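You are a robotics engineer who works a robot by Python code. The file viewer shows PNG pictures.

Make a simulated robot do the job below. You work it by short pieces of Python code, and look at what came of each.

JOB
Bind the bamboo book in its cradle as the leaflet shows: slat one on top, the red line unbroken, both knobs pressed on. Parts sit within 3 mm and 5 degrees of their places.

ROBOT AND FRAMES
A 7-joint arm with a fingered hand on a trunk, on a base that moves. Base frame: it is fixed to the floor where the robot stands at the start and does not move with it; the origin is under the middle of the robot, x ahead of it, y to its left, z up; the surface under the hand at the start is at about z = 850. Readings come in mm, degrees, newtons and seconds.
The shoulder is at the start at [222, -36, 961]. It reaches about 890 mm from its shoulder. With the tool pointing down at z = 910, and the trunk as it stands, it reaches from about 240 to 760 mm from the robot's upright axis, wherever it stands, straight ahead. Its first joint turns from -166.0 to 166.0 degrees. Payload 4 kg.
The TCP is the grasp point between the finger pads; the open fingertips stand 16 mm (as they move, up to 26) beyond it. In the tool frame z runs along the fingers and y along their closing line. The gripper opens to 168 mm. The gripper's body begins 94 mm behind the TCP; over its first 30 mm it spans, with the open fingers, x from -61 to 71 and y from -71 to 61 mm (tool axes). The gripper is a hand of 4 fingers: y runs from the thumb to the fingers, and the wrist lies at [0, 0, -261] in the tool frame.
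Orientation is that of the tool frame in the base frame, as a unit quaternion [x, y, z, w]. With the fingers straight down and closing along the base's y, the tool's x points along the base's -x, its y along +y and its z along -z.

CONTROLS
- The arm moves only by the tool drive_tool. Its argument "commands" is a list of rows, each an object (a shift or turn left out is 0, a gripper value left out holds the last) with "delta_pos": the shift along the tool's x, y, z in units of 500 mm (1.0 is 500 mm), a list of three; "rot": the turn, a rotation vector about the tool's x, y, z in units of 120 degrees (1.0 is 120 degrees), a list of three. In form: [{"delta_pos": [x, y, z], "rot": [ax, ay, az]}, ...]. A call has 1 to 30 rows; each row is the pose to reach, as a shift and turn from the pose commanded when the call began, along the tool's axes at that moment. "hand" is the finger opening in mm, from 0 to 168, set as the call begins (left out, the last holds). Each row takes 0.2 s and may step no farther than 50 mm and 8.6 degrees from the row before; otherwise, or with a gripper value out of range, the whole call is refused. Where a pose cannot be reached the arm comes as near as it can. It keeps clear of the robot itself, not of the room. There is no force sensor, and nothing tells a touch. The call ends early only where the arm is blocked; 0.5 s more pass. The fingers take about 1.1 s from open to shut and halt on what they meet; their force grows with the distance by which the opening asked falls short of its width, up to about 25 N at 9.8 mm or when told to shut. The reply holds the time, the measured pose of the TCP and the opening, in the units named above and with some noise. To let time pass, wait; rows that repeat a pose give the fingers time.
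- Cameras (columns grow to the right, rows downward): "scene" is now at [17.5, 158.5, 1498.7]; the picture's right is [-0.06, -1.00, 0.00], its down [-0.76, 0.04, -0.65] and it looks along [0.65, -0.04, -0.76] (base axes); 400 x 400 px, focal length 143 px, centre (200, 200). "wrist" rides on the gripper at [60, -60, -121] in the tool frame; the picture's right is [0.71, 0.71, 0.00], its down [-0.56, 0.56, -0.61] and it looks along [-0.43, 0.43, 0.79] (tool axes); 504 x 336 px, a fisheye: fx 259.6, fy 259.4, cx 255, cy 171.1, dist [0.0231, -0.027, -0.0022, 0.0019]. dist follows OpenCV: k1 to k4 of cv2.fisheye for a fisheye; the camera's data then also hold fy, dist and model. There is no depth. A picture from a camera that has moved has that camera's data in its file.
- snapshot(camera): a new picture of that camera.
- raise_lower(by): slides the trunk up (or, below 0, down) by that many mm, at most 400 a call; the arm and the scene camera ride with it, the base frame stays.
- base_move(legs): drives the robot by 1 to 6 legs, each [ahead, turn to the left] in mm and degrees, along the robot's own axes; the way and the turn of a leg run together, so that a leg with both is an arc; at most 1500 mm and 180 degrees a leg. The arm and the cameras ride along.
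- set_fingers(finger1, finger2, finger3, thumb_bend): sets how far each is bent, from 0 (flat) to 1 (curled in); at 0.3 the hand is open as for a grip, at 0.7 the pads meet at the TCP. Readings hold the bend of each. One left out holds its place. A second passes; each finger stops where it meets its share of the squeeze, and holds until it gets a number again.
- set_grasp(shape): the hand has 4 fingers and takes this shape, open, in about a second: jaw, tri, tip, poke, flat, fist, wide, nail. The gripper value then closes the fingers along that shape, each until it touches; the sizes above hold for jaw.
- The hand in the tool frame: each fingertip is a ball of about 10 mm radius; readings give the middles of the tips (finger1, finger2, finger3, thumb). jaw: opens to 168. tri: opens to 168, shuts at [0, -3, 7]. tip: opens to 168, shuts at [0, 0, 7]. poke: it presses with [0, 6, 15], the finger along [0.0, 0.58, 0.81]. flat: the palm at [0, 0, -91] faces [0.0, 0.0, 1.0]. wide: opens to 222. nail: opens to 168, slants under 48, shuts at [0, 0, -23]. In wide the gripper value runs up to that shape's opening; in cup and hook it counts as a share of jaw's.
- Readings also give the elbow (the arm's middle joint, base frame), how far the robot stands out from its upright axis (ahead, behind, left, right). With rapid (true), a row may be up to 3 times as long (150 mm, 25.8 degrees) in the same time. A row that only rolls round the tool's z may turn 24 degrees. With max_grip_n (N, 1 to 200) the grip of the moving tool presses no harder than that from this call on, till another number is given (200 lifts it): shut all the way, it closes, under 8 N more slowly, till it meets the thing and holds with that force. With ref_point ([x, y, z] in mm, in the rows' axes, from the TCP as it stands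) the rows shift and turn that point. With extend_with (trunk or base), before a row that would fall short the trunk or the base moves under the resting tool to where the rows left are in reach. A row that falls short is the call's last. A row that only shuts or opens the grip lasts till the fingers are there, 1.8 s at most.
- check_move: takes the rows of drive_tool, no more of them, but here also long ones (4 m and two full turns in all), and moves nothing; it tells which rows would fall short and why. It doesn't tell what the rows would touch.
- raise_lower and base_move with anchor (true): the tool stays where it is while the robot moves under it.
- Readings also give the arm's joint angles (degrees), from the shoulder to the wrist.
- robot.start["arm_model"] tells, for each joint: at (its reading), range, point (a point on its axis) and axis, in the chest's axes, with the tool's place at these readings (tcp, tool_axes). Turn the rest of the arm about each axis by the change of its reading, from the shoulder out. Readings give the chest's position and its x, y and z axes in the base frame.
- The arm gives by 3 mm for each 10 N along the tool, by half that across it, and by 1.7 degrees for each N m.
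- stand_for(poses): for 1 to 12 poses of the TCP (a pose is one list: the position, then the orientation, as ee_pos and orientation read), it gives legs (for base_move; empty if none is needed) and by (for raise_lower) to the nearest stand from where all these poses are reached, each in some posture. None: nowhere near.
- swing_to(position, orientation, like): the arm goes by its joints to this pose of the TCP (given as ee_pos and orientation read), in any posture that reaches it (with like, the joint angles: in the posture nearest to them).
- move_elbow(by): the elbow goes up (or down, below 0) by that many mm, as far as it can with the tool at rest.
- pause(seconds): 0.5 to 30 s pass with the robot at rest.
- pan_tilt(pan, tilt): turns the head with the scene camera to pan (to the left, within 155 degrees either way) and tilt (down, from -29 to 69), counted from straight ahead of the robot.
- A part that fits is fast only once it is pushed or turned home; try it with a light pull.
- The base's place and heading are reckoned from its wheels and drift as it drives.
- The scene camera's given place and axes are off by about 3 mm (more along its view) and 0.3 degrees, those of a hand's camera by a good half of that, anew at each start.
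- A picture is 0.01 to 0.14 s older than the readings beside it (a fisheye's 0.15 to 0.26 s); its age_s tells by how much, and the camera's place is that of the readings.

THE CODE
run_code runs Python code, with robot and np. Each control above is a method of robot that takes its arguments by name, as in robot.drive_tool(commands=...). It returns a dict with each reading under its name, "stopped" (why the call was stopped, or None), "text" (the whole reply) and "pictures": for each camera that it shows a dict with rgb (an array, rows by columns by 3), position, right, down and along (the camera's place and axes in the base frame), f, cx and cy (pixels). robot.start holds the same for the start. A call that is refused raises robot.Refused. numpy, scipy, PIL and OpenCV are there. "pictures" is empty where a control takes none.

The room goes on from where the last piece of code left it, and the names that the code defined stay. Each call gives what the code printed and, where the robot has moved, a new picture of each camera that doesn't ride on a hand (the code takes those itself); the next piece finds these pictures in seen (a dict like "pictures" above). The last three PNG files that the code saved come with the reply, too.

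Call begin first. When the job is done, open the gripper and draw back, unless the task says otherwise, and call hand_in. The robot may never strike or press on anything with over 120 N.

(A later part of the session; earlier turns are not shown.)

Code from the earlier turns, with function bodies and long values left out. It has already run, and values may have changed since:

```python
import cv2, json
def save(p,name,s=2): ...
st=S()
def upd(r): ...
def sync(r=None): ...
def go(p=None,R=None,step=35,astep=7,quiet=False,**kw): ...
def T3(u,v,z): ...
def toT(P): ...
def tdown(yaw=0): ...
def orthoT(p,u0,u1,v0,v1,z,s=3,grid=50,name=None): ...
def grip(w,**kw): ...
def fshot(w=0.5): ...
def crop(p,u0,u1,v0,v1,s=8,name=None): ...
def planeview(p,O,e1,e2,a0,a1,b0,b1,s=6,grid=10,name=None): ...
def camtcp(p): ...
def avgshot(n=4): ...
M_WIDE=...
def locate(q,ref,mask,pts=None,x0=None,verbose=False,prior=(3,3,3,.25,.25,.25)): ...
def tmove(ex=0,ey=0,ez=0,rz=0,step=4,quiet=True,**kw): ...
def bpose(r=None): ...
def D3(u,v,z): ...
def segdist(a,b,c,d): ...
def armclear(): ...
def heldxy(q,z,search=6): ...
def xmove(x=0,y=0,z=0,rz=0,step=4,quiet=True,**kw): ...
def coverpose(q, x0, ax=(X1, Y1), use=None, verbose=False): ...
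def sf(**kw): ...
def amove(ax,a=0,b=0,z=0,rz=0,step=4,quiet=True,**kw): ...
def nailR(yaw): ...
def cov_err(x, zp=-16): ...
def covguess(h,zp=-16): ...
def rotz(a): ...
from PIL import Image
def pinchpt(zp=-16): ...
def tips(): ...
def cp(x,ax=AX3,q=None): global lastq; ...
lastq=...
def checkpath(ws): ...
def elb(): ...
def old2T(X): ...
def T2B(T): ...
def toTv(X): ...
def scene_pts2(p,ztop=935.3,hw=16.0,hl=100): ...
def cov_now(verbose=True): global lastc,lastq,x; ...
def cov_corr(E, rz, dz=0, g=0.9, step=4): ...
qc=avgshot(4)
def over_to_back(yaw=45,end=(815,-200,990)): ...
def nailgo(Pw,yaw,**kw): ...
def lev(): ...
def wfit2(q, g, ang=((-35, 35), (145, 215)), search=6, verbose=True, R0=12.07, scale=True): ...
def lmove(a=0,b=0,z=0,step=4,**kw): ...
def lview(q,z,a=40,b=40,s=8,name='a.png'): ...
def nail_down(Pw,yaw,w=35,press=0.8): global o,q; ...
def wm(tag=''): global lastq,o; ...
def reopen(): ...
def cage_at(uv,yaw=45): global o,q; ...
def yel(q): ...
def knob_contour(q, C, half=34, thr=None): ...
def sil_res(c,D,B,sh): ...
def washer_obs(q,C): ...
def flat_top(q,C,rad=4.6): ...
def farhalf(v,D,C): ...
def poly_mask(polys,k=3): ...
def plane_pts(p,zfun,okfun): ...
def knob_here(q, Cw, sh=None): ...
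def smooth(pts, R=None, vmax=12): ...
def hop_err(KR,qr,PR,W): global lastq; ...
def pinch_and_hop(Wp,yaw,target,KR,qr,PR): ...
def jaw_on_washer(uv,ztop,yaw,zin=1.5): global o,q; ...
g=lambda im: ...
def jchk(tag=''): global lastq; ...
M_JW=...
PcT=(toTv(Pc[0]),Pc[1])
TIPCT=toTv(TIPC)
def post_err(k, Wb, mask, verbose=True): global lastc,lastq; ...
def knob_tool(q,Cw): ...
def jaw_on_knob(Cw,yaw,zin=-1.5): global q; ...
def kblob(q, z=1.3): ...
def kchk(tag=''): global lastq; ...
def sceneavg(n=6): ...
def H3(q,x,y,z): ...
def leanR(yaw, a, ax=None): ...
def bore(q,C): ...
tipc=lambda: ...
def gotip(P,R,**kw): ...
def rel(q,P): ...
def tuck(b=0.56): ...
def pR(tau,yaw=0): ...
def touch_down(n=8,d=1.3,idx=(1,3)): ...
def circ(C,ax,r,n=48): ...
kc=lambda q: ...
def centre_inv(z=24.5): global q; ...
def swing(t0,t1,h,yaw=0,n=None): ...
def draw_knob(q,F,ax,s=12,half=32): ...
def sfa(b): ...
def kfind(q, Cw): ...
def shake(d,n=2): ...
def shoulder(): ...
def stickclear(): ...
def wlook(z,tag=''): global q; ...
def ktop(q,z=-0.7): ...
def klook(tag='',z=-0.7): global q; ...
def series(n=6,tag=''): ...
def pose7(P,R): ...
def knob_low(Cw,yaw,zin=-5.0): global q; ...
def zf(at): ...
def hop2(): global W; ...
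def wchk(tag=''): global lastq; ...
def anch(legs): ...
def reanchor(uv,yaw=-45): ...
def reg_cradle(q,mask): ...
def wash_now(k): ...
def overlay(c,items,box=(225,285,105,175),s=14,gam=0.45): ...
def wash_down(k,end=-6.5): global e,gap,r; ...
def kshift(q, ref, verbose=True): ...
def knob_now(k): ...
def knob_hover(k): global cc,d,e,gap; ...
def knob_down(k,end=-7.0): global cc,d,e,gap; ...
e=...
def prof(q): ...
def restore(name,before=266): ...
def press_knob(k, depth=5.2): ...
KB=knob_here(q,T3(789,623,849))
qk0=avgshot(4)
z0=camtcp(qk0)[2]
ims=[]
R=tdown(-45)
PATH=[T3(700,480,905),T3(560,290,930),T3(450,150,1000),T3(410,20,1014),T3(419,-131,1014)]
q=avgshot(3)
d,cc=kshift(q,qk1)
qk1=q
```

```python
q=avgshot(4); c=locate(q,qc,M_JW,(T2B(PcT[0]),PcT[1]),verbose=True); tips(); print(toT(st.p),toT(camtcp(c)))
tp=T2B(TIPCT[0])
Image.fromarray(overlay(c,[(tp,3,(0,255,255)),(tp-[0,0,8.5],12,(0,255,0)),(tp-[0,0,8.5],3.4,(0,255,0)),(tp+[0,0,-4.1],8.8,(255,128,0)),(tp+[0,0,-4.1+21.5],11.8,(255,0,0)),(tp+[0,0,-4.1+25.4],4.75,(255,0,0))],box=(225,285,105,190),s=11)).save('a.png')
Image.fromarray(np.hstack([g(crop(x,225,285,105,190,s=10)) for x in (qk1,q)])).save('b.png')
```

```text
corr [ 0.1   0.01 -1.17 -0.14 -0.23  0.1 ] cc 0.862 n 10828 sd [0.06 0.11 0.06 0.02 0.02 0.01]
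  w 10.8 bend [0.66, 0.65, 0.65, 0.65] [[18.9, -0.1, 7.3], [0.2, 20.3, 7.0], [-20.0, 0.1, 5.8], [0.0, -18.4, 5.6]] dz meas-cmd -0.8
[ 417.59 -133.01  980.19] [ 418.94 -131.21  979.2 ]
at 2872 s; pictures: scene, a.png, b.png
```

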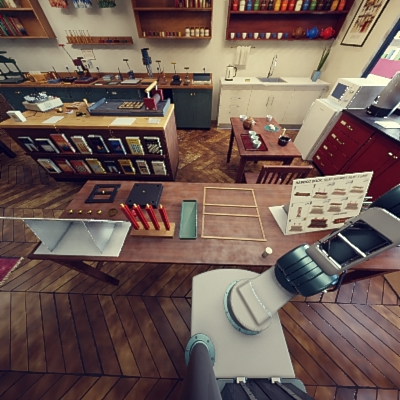

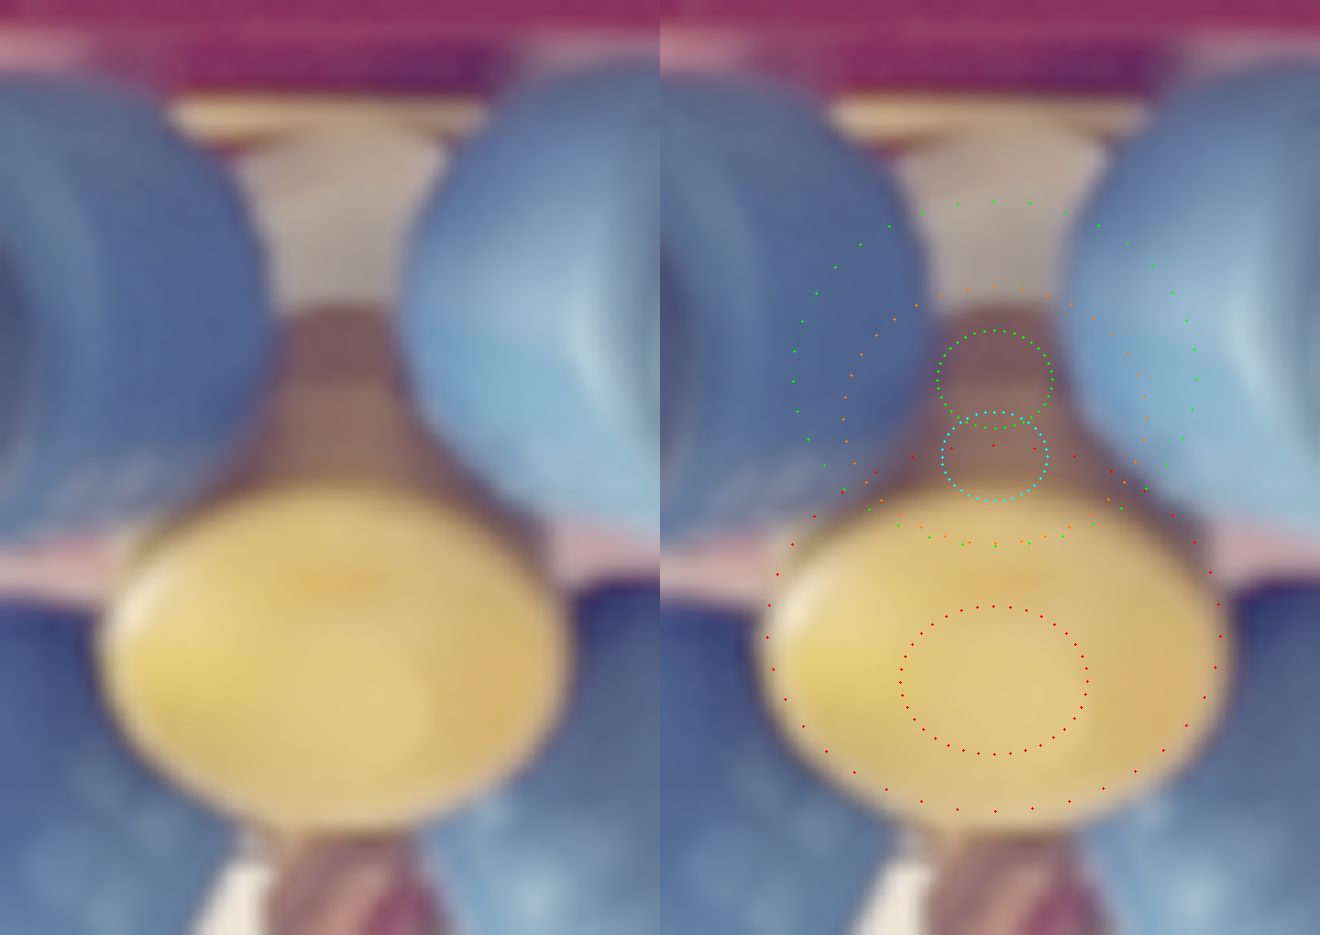

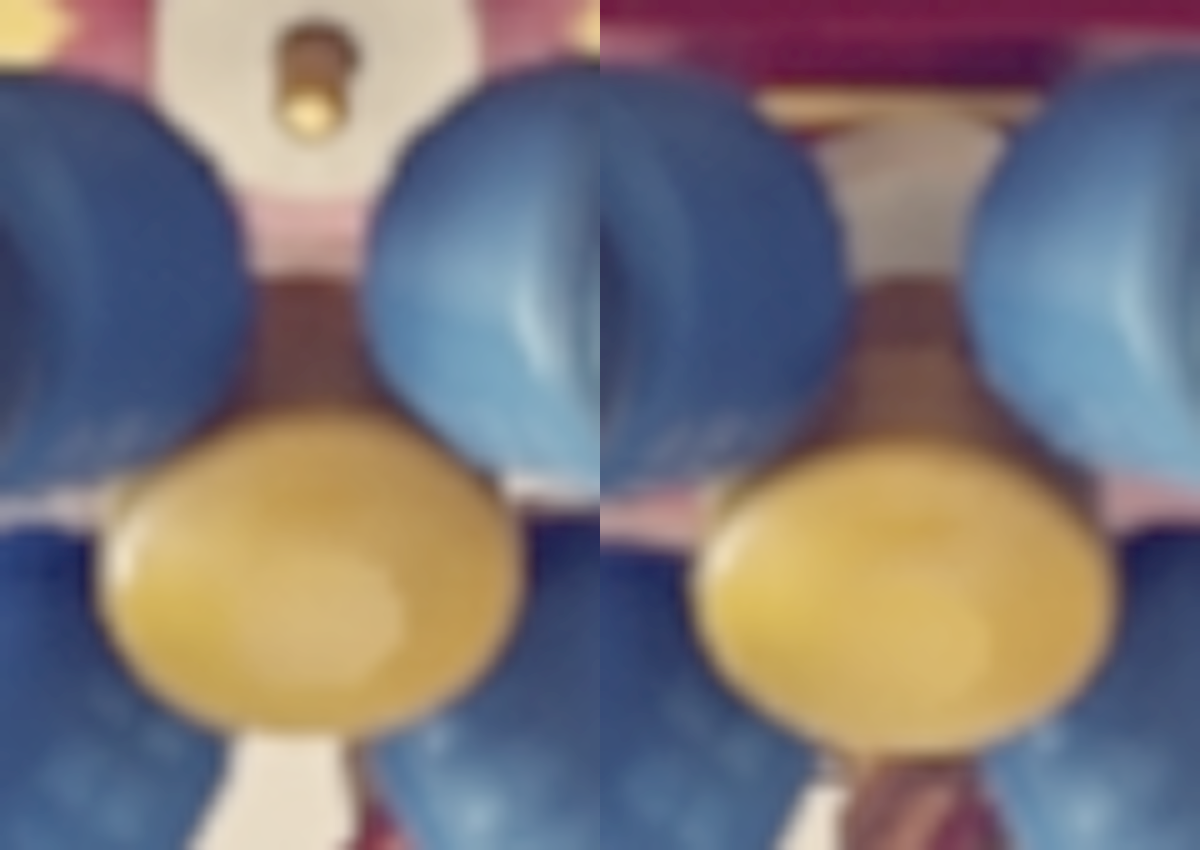

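```python
ims=[]
tmove(0.4,-0.5,1.8,step=1); e,gap,d,cc=knob_now(0); ims.append(kc(lastq)); print('   cmd z %.1f meas %.1f'%(st.p[2],st.mp[2])); tips()
tmove(0.0,0.0,1.8,step=1); e,gap,d,cc=knob_now(0); ims.append(kc(lastq)); print('   cmd z %.1f meas %.1f'%(st.p[2],st.mp[2])); tips()
Image.fromarray(np.hstack(ims)).save('a.png'); Image.fromarray(g(crop(lastq,225,285,105,190,s=10))).save('b.png')
```

```text
cc 0.86 corr [ 2.   0.3 -1.7 -0.1 -0.4  0.1] e [-0.73  0.29] gap -6.2  knob shift [-0.73  0.  ] cc 0.97 w 12.1
   cmd z 978.4 meas 976.5
  w 12.1 bend [0.65, 0.65, 0.65, 0.65] [[18.9, -0.1, 7.3], [0.0, 19.5, 6.7], [-20.2, -0.2, 7.4], [0.1, -19.4, 6.9]] dz meas-cmd -1.9
  cc 0.87 corr [ 0.8 -0.8 -0.4 -0.   0.1  0.3] e [-0.19  1.56] gap -7.5  knob shift [-0.73  0.18] cc 0.97 w 11.6
   cmd z 976.6 meas 975.7
  w 11.6 bend [0.65, 0.65, 0.65, 0.66] [[18.9, -0.1, 7.3], [0.0, 18.8, 7.8], [-18.9, -1.2, 8.0], [0.1, -19.4, 6.9]] dz meas-cmd -0.9
at 2874 s; pictures: scene, a.png, b.png
```

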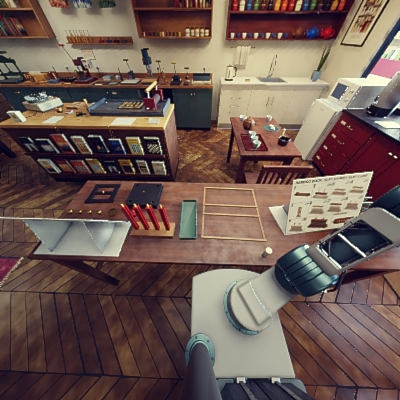

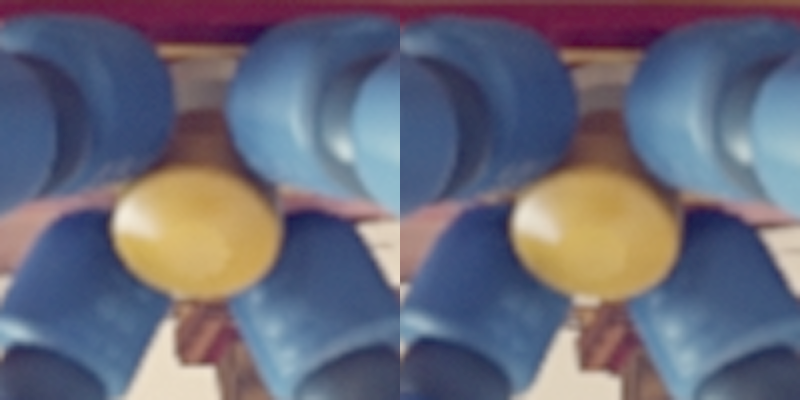

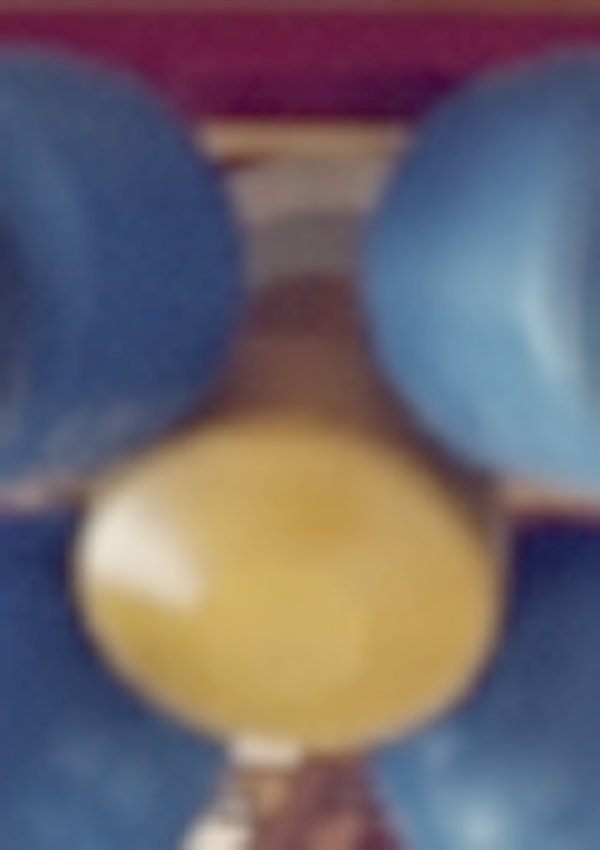

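```python
sfa(0.64); sfa(0.60); q=avgshot(4); ims=[kc(q)]
c=locate(q,qc,M_JW,(T2B(PcT[0]),PcT[1]),verbose=True); F0=knob_here(c,T2B(TIPCT[0])-[0,0,8.5]); print('foot',toT(F0))
Image.fromarray(overlay(c,[(tp-[0,0,8.5],12,(0,255,0)),(tp-[0,0,8.5],8.8,(255,128,0)),(tp+[0,0,-8.5+21.5],11.8,(255,0,0)),(tp+[0,0,-8.5+25.4],4.75,(255,0,0))],box=(225,285,105,190),s=11)).save('a.png')
```

```text
corr [ 0.9  -0.64 -0.28 -0.04  0.13  0.27] cc 0.845 n 10852 sd [0.09 0.12 0.09 0.02 0.03 0.01]
foot [ 419.48 -129.82  954.17]
at 2877 s; pictures: scene, a.png
```

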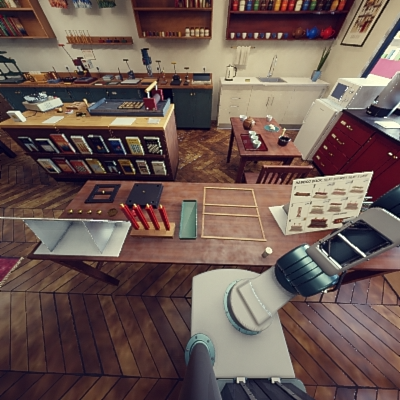

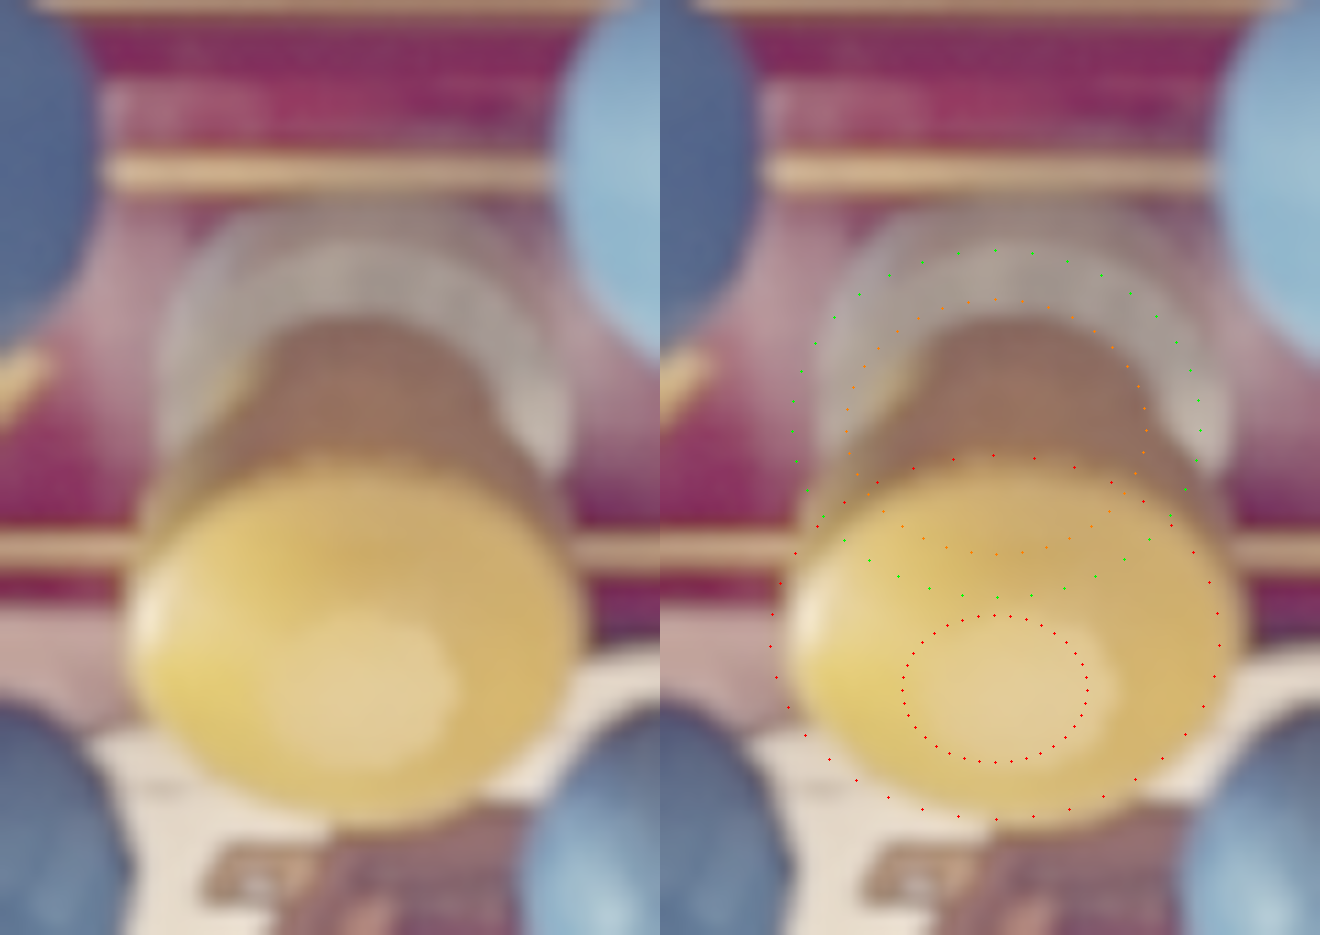

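```python
TIPCT0=TIPCT.copy(); TIPCT[0,:2]=[419.5,-129.9]
smooth([st.p+[0,0,40]],vmax=8); q=avgshot(3); c=locate(q,qc,M_JW,(T2B(PcT[0]),PcT[1]),verbose=True); print('foot',toT(knob_here(c,F0))); qb0=c
grip(0,max_grip_n=200); upd(robot.pause(seconds=1)); tips()
fr=press_knob(0); Image.fromarray(np.hstack([cv2.resize(x,(300,300)) for x in fr])).save('a.png')
```

```text
corr [ 0.09  0.79  0.3  -0.08 -0.43  0.03] cc 0.808 n 11504 sd [0.06 0.17 0.07 0.03 0.02 0.02]
foot [ 419.05 -130.28  954.09]
  w 0.0 bend [0.7, 0.69, 0.7, 0.7] [[9.1, -0.1, 8.2], [0.7, 9.1, 7.3], [-8.7, 0.5, 7.7], [-0.1, -8.8, 6.6]] dz meas-cmd -0.7
  cc 0.86 corr [-0.1  0.9  0.3 -0.1 -0.4 -0. ] e [1.98 1.99] gap 35.3
  cc 0.83 corr [-0.9  0.3  0.1 -0.1 -0.5  0. ] e [ 1.09 -0.28] gap 26.0
  cc 0.84 corr [-0.7  0.4 -1.5 -0.2 -0.4  0.2] e [1.01 0.77] gap 20.8
  cc 0.88 corr [ 0.5  0.3 -1.1 -0.2 -0.4  0.1] e [ 0.1  -0.51] gap 19.8
  cc 0.85 corr [ 0.3  1.3 -0.4 -0.1 -0.3  0.2] e [-0.83 -0.34] gap 17.5  lag -0.4 [[9.1, -0.1, 8.2], [0.7, 9.1, 7.3], [-8.7, 0.5, 7.7], [-0.1, -8.8, 6.6]]
  cc 0.85 corr [-0.7  0.9 -0.7 -0.2 -0.3  0.1] e [-0.54 -1.2 ] gap 15.0  lag -0.8 [[9.1, -0.1, 8.2], [0.7, 9.1, 7.3], [-8.7, 0.5, 7.7], [-0.1, -8.8, 6.6]]
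  cc 0.84 corr [-1.1  0.4 -0.9 -0.1 -0.2  0. ] e [-1.19 -0.79] gap 15.5  lag 1.7 [[9.1, -0.1, 8.2], [0.7, 9.1, 7.3], [-8.7, 0.5, 7.7], [-0.1, -8.8, 6.6]]
  cc 0.87 corr [-1.   0.3 -0.8 -0.1 -0.2  0. ] e [-1.07 -0.84] gap 15.4  lag 3.6 [[9.1, -0.1, 8.2], [0.7, 9.1, 7.3], [-8.7, 0.5, 7.7], [-0.1, -8.8, 6.6]]
  cc 0.84 corr [-1.1  0.2 -0.9 -0.1 -0.2  0.1] e [-0.96 -0.68] gap 15.2  lag 5.4 [[9.1, -0.1, 8.2], [0.7, 9.1, 7.3], [-8.7, 0.5, 7.7], [-0.1, -8.8, 6.6]]
at 2897 s; pictures: scene, a.png
```

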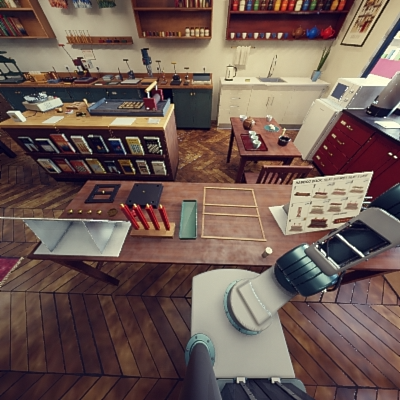

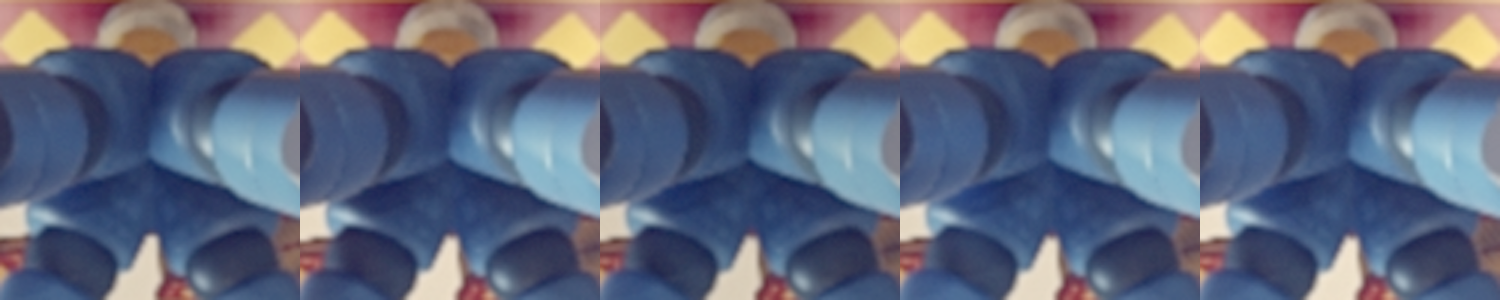

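```python
grip(60); go(T3(423,-170,1030),tdown(-45),step=10,quiet=True); upd(robot.set_grasp(shape='wide')); go(T3(425,-181,1005),tdown(-45),step=8,quiet=True)
qf=avgshot(4); save(qf,'b.png'); cf=locate(qf,qc,M_WIDE,(T2B(PcT[0]),PcT[1]),verbose=True)
for k in (0,1): print(toT(knob_here(cf,T2B(TIPCT[k])-[0,0,8.5])))
orthoT(cf,385,455,-300,-62,945.4,s=5,grid=10,name='a.png');
```

```text
corr [ 0.19 -1.29 -2.    0.13 -0.28  0.12] cc 0.888 n 30954 sd [0.04 0.09 0.07 0.02 0.01 0.01]
[ 419.66 -130.85  953.39]
[ 419.85 -231.51  952.48]
at 2902 s; pictures: scene, b.png, a.png
```

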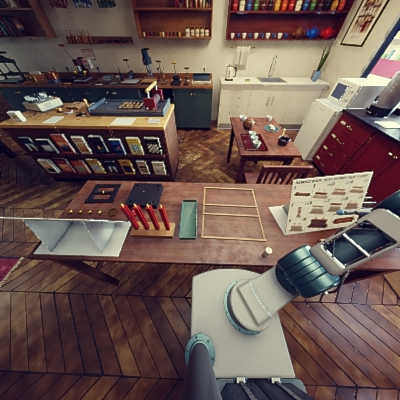

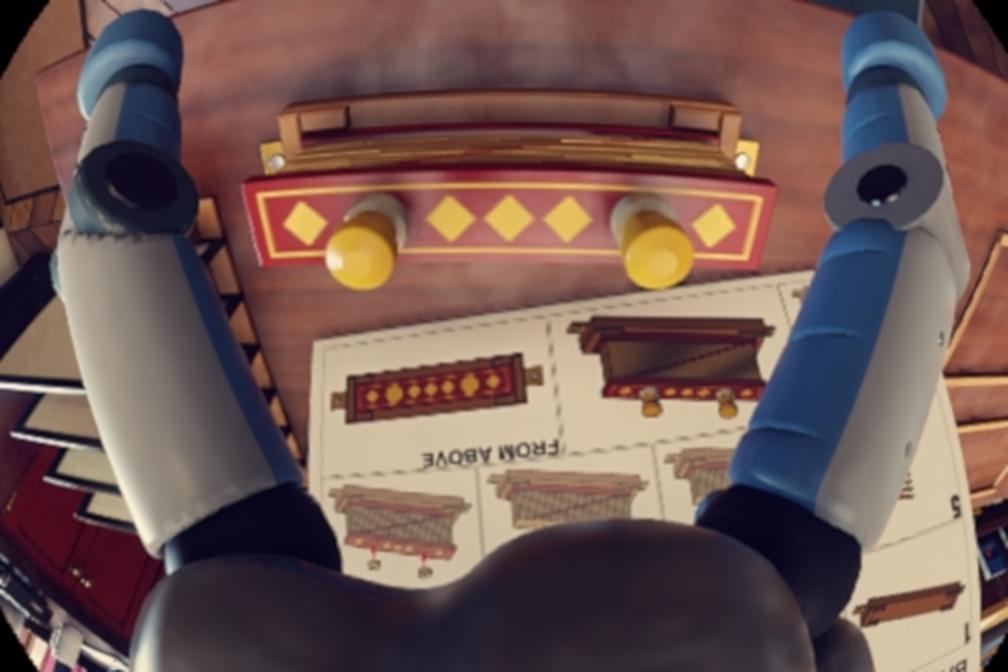

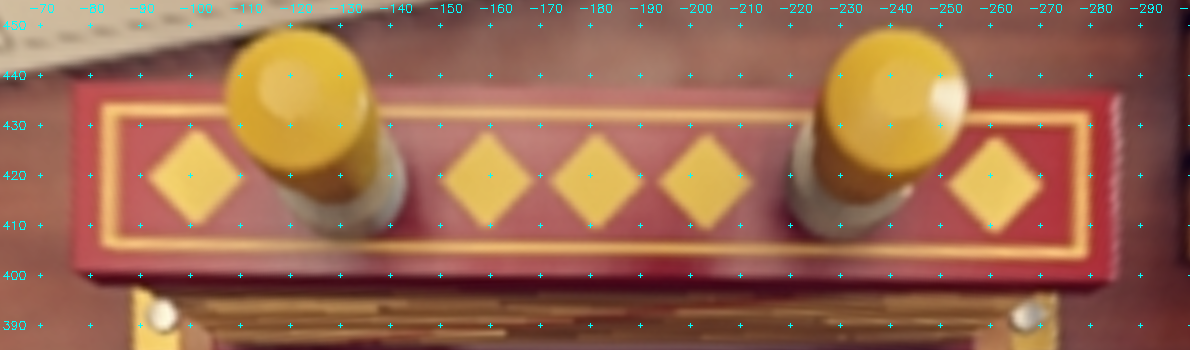

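```python
go(st.p+[0,0,25],step=10,quiet=True); upd(robot.set_grasp(shape='jaw')); grip(44,max_grip_n=200)
F0=T3(419.5,-130.5,953.5); o=knob_low(F0,-45,zin=-3.8)
sfa(0.635); sfa(0.665); a=series(2,'shut'); qn=avgshot(3); cn=locate(qn,qc,M_JW,(T2B(PcT[0]),PcT[1])); zc=st.p[2]
go(st.p+[0,0,3.2],step=1,quiet=True); qp=avgshot(3); cp_=locate(qp,qc,M_JW,(T2B(PcT[0]),PcT[1])); tips()
go(np.r_[st.p[:2],zc],step=1,quiet=True); upd(robot.pause(seconds=0.5)); sfa(0.64); sfa(0.60)
print(toT(camtcp(cn)),toT(camtcp(cp_)),camtcp(qn)[2],camtcp(qp)[2])
Image.fromarray(np.vstack([g(crop(x,70,360,50,190,s=3)) for x in (qn,qp)]+[cv2.resize(np.clip(128+3*(qp['rgbf']-qn['rgbf']),0,255).astype(np.uint8)[50:190,70:360],None,fx=3,fy=3,interpolation=cv2.INTER_CUBIC)])).save('a.png')
Image.fromarray(np.hstack([g(crop(x,225,285,105,190,s=10)) for x in (qn,qp)])).save('b.png')
```

```text
knob top in tool [-0.2  -2.25 38.76] foot [ 417.99 -131.19  953.34]
  knob top in tool [ 0.24  0.66 18.44] foot [ 418.05 -130.49  953.76]
  knob top in tool [ 0.15 -0.41  6.05] foot [ 418.88 -130.8   954.45]
  knob top in tool [-0.8  -0.62 -2.95] foot [ 418.07 -130.6   954.36]
  knob top in tool [-0.48  0.92 -0.87] foot [ 418.94 -130.    954.17]
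  knob top in tool [-0.54  1.36 -0.28] foot [ 419.48 -130.06  953.58]
  knob top in tool [ 0.7  -0.47 -4.4 ] foot [ 417.76 -129.89  954.4 ]
  knob top in tool [-0.16 -0.94 -3.45] foot [ 418.51 -131.35  953.65]
  knob top in tool [-0.07  0.63 -3.49] foot [ 417.4  -131.03  954.38]
[ 417.82 -131.12  975.87] [ 417.65 -131.13  976.9 ]
shut 11.2 [0.66, 0.65, 0.65, 0.66] r [18.3 19.  19.1 17.8] z [6.6 8.3 7.1 7.2]
shut 11.2 [0.66, 0.65, 0.65, 0.66] r [18.3 19.  19.1 17.8] z [6.6 8.3 7.1 7.2]
  w 11.3 bend [0.66, 0.65, 0.65, 0.66] [[18.3, -0.1, 6.6], [0.3, 19.0, 8.3], [-19.1, -0.2, 7.1], [0.5, -17.8, 7.2]] dz meas-cmd -1.5
[ 418.48 -130.11  974.62] [ 418.76 -130.13  976.73] 975.8465711359925 977.2523647784406
at 2928 s; pictures: scene, a.png, b.png
```

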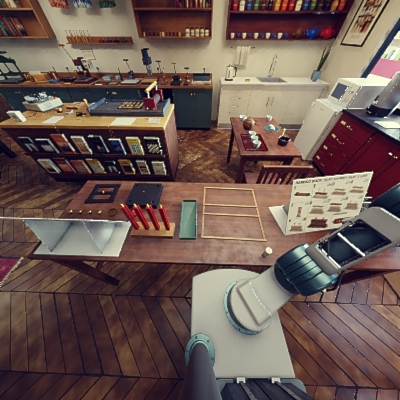

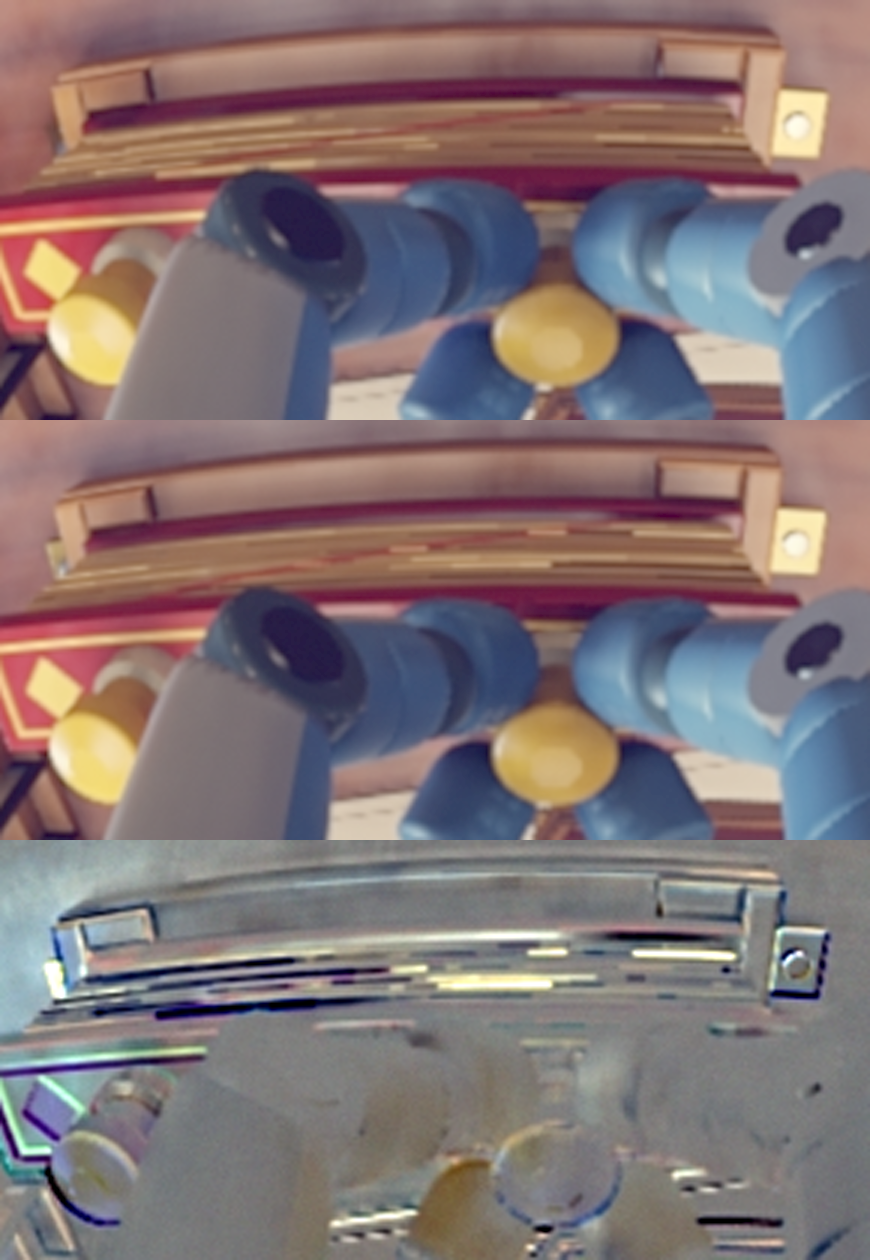

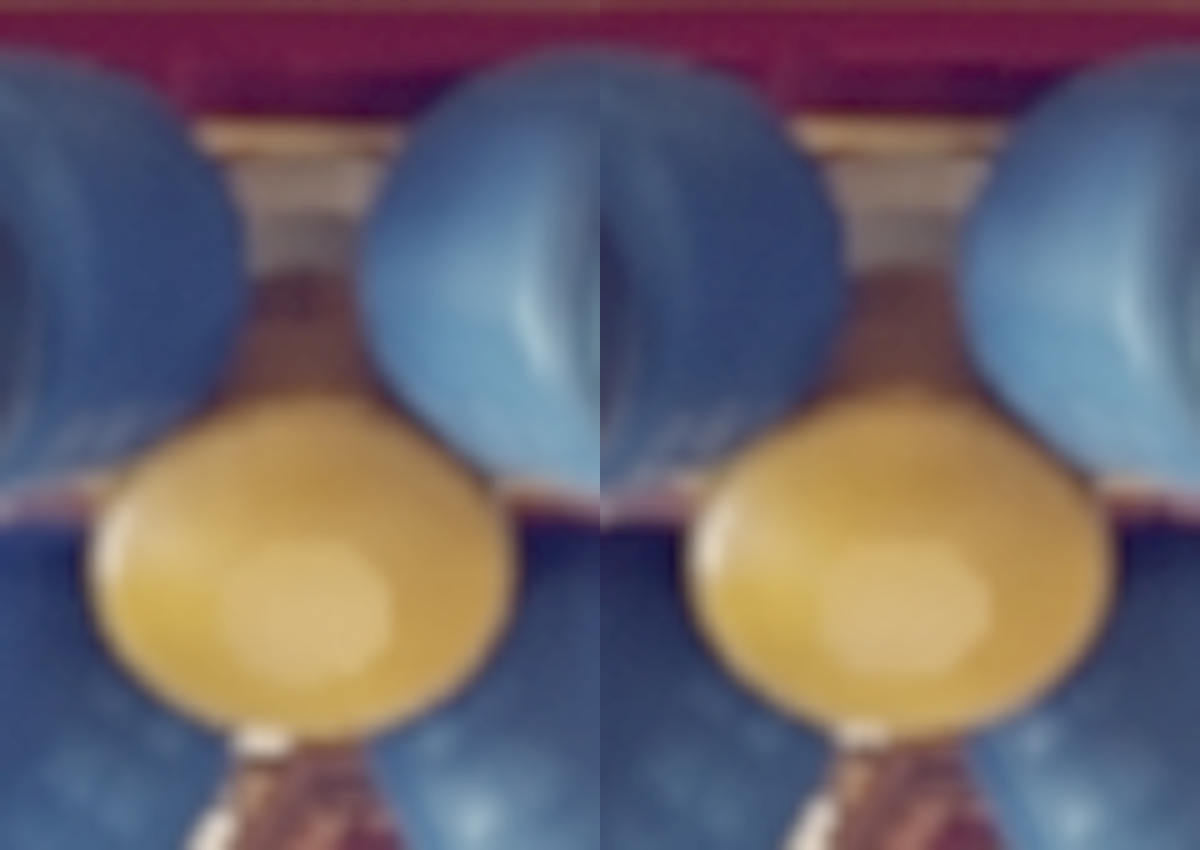

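```python
smooth([st.p+[0,0,55]],vmax=10); grip(60); go(T3(330,-170,1040),tdown(-45),step=20,quiet=True); go(T3(275,-181,1000),step=15,quiet=True)
upd(robot.set_grasp(shape='wide')); go(T3(272,-181,915),step=12,quiet=True)
qs_=avgshot(6); save(qs_,'b.png')
im=planeview(qs_,T3(403.3,-181,0),D3(0,-1,0),[0,0,-1],-125,125,-1000,-845,s=5,grid=0); Image.fromarray(g(im)).save('a.png'); print(st.r['joint angles'])
```

```text
[74.6, 8.0, 27.9, 98.8, 0.2, 53.2, -125.9]
at 2938 s; pictures: scene, b.png, a.png
```

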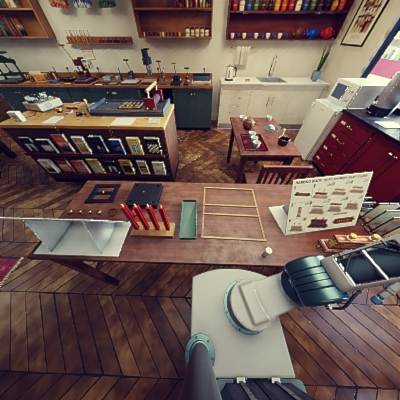

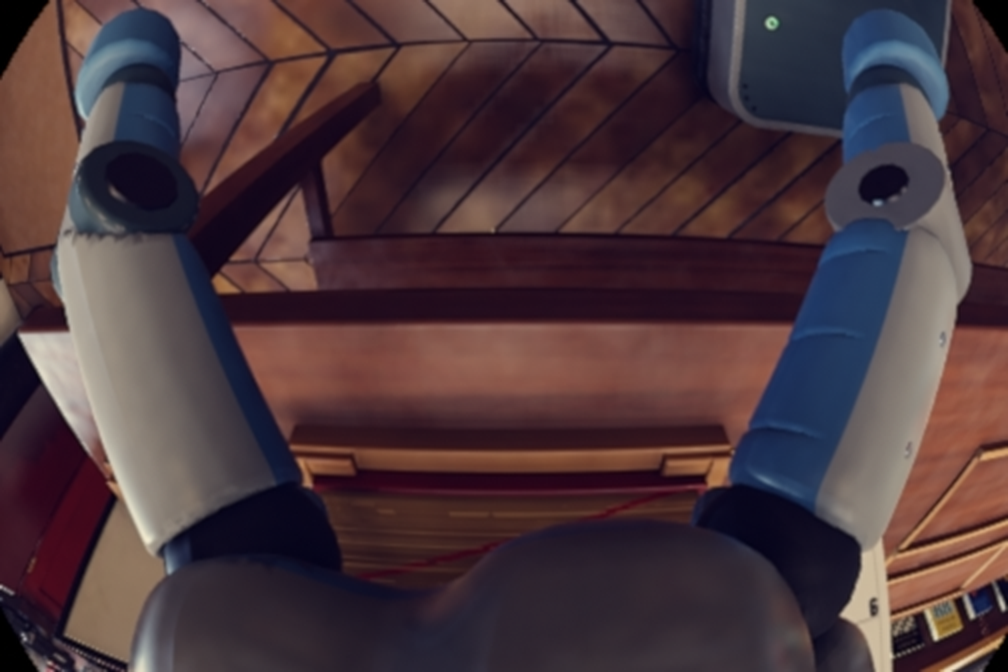

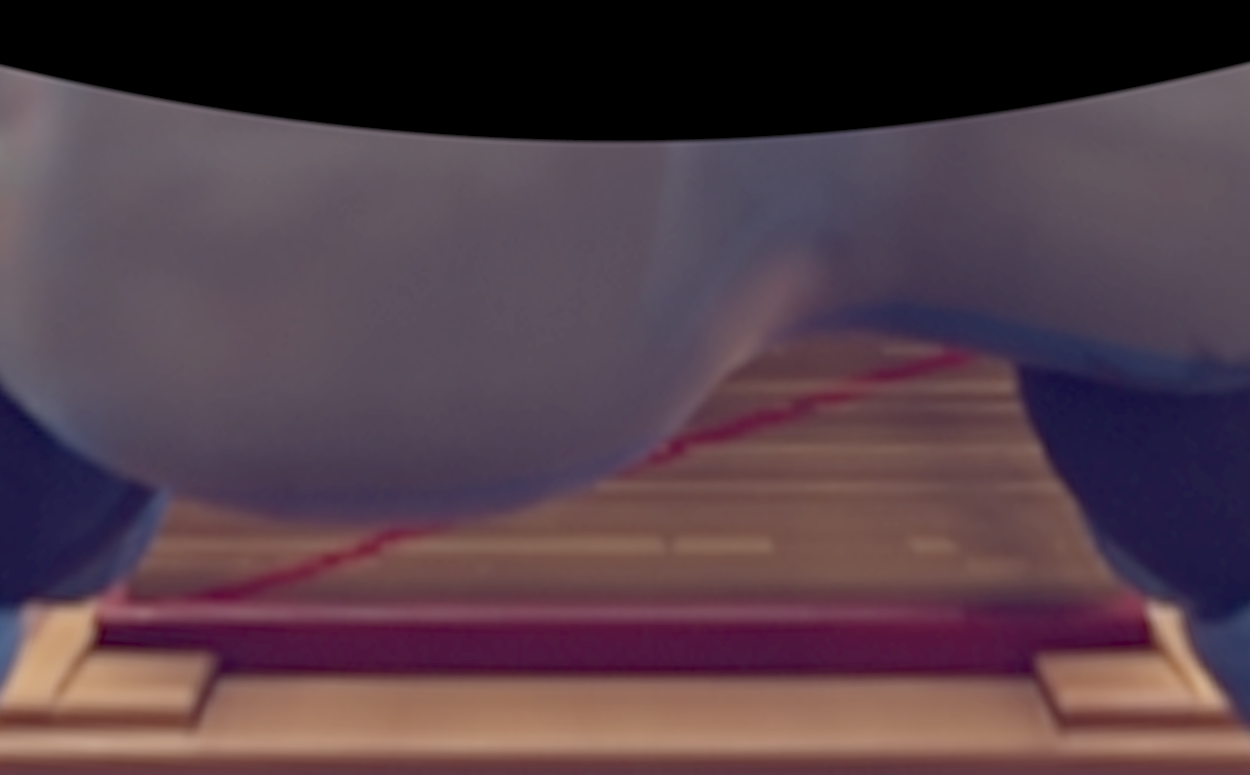

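```python
go(T3(280,-181,1010),step=15,quiet=True); go(T3(305,-181,1010),step=10,quiet=True)
qs_=avgshot(6); save(qs_,'b.png')
im=planeview(qs_,T3(403.3,-181,0),D3(0,-1,0),[0,0,-1],-125,125,-1020,-840,s=5,grid=0); Image.fromarray(g(im)).save('a.png'); print(st.r['joint angles'])
```

```text
[72.3, 6.6, 21.7, 87.9, 0.4, 70.2, -122.5]
at 2941 s; pictures: scene, b.png, a.png
```

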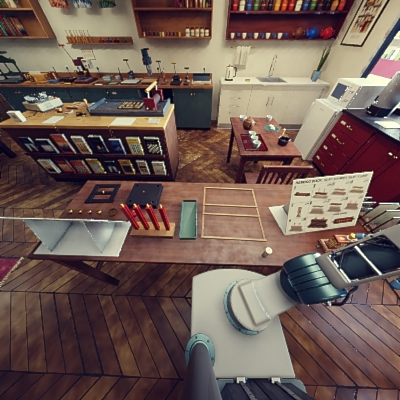

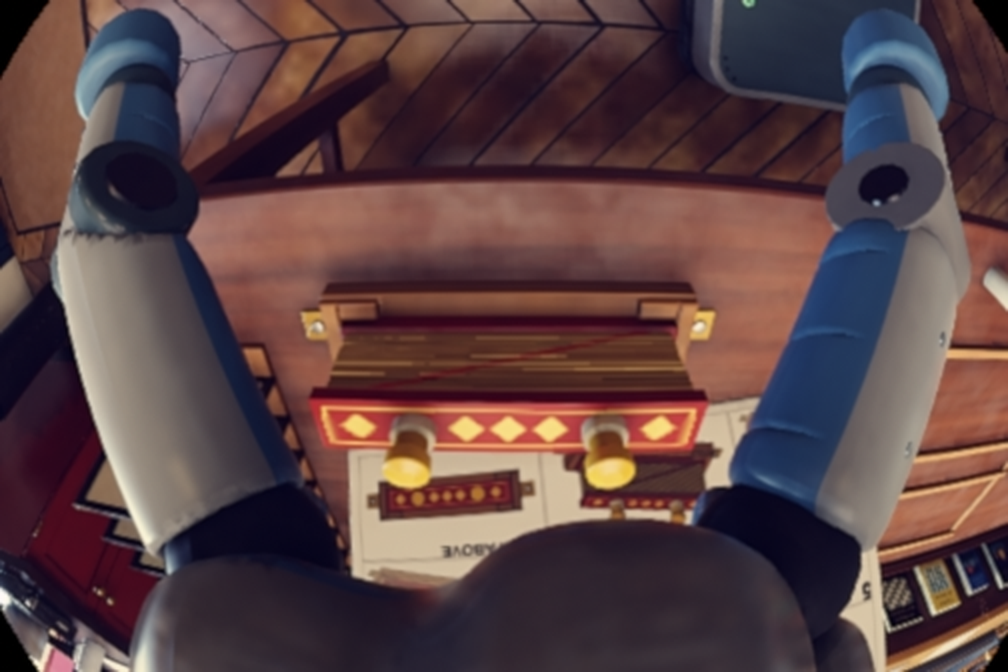

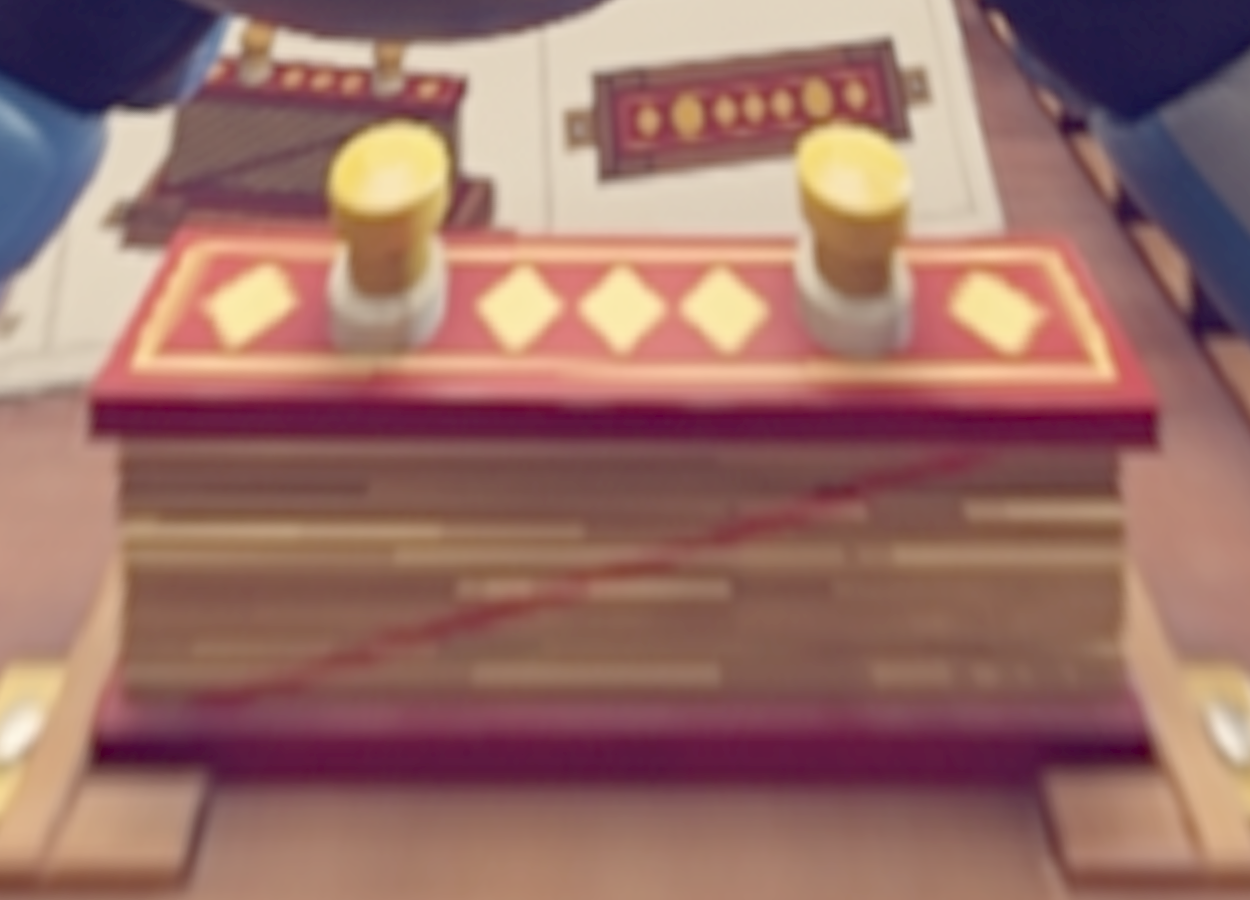

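```python
smooth([T3(320,-150,1150),T3(400,150,1230),T3(440,330,1250)],vmax=35); upd(robot.set_grasp(shape='jaw')); grip(120)
r=robot.base_move(legs=[[-170,0]]); sync(r); print(bpose(),r['stopped'],toT(st.mp))
upd(robot.pause(seconds=2)); s=sceneavg(6); Image.fromarray(cv2.resize(s['rgb'][130:290,:],None,fx=3.6,fy=3.6,interpolation=cv2.INTER_CUBIC)).save('a.png')
q=avgshot(3); save(q,'b.png')
```

```text
(np.float64(-76.0), np.float64(372.0), np.float64(1.9)) None [ 262.09  326.51 1250.6 ]
at 2954 s; pictures: scene, a.png, b.png
```

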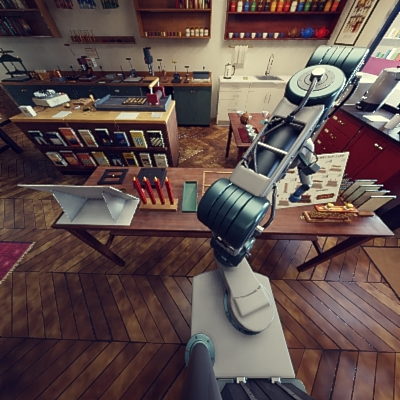

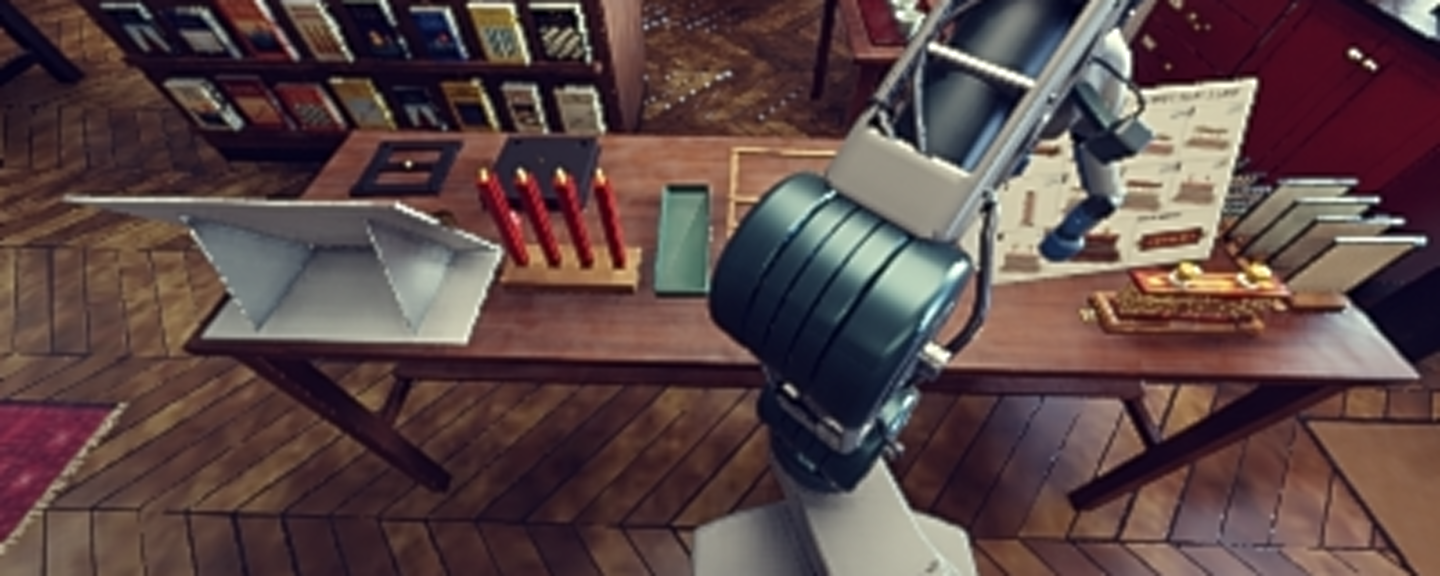

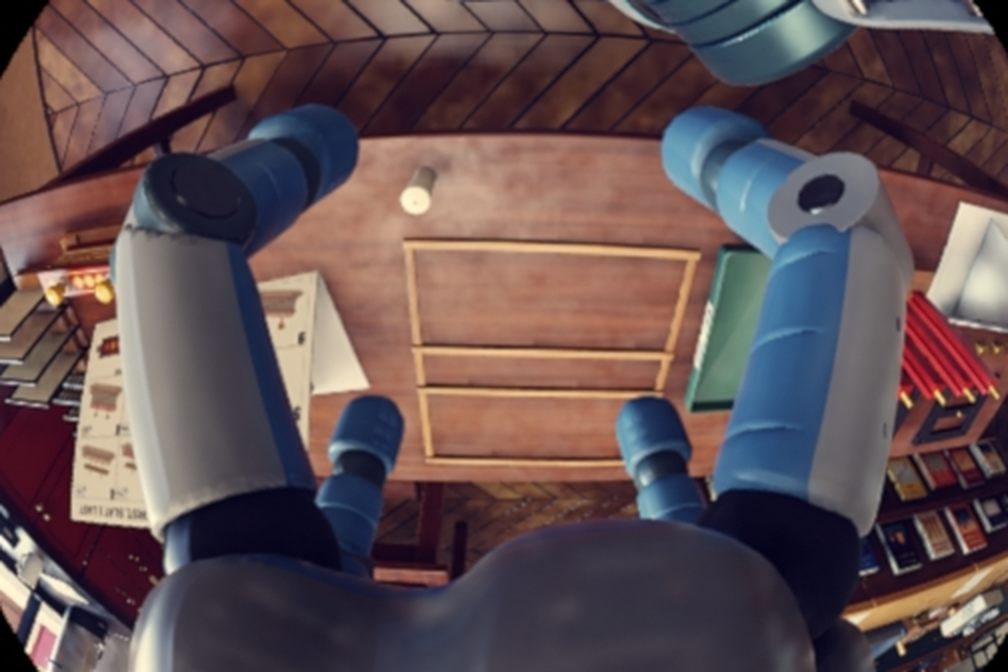

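Request:
hand_in()

```text
Handed in.
```

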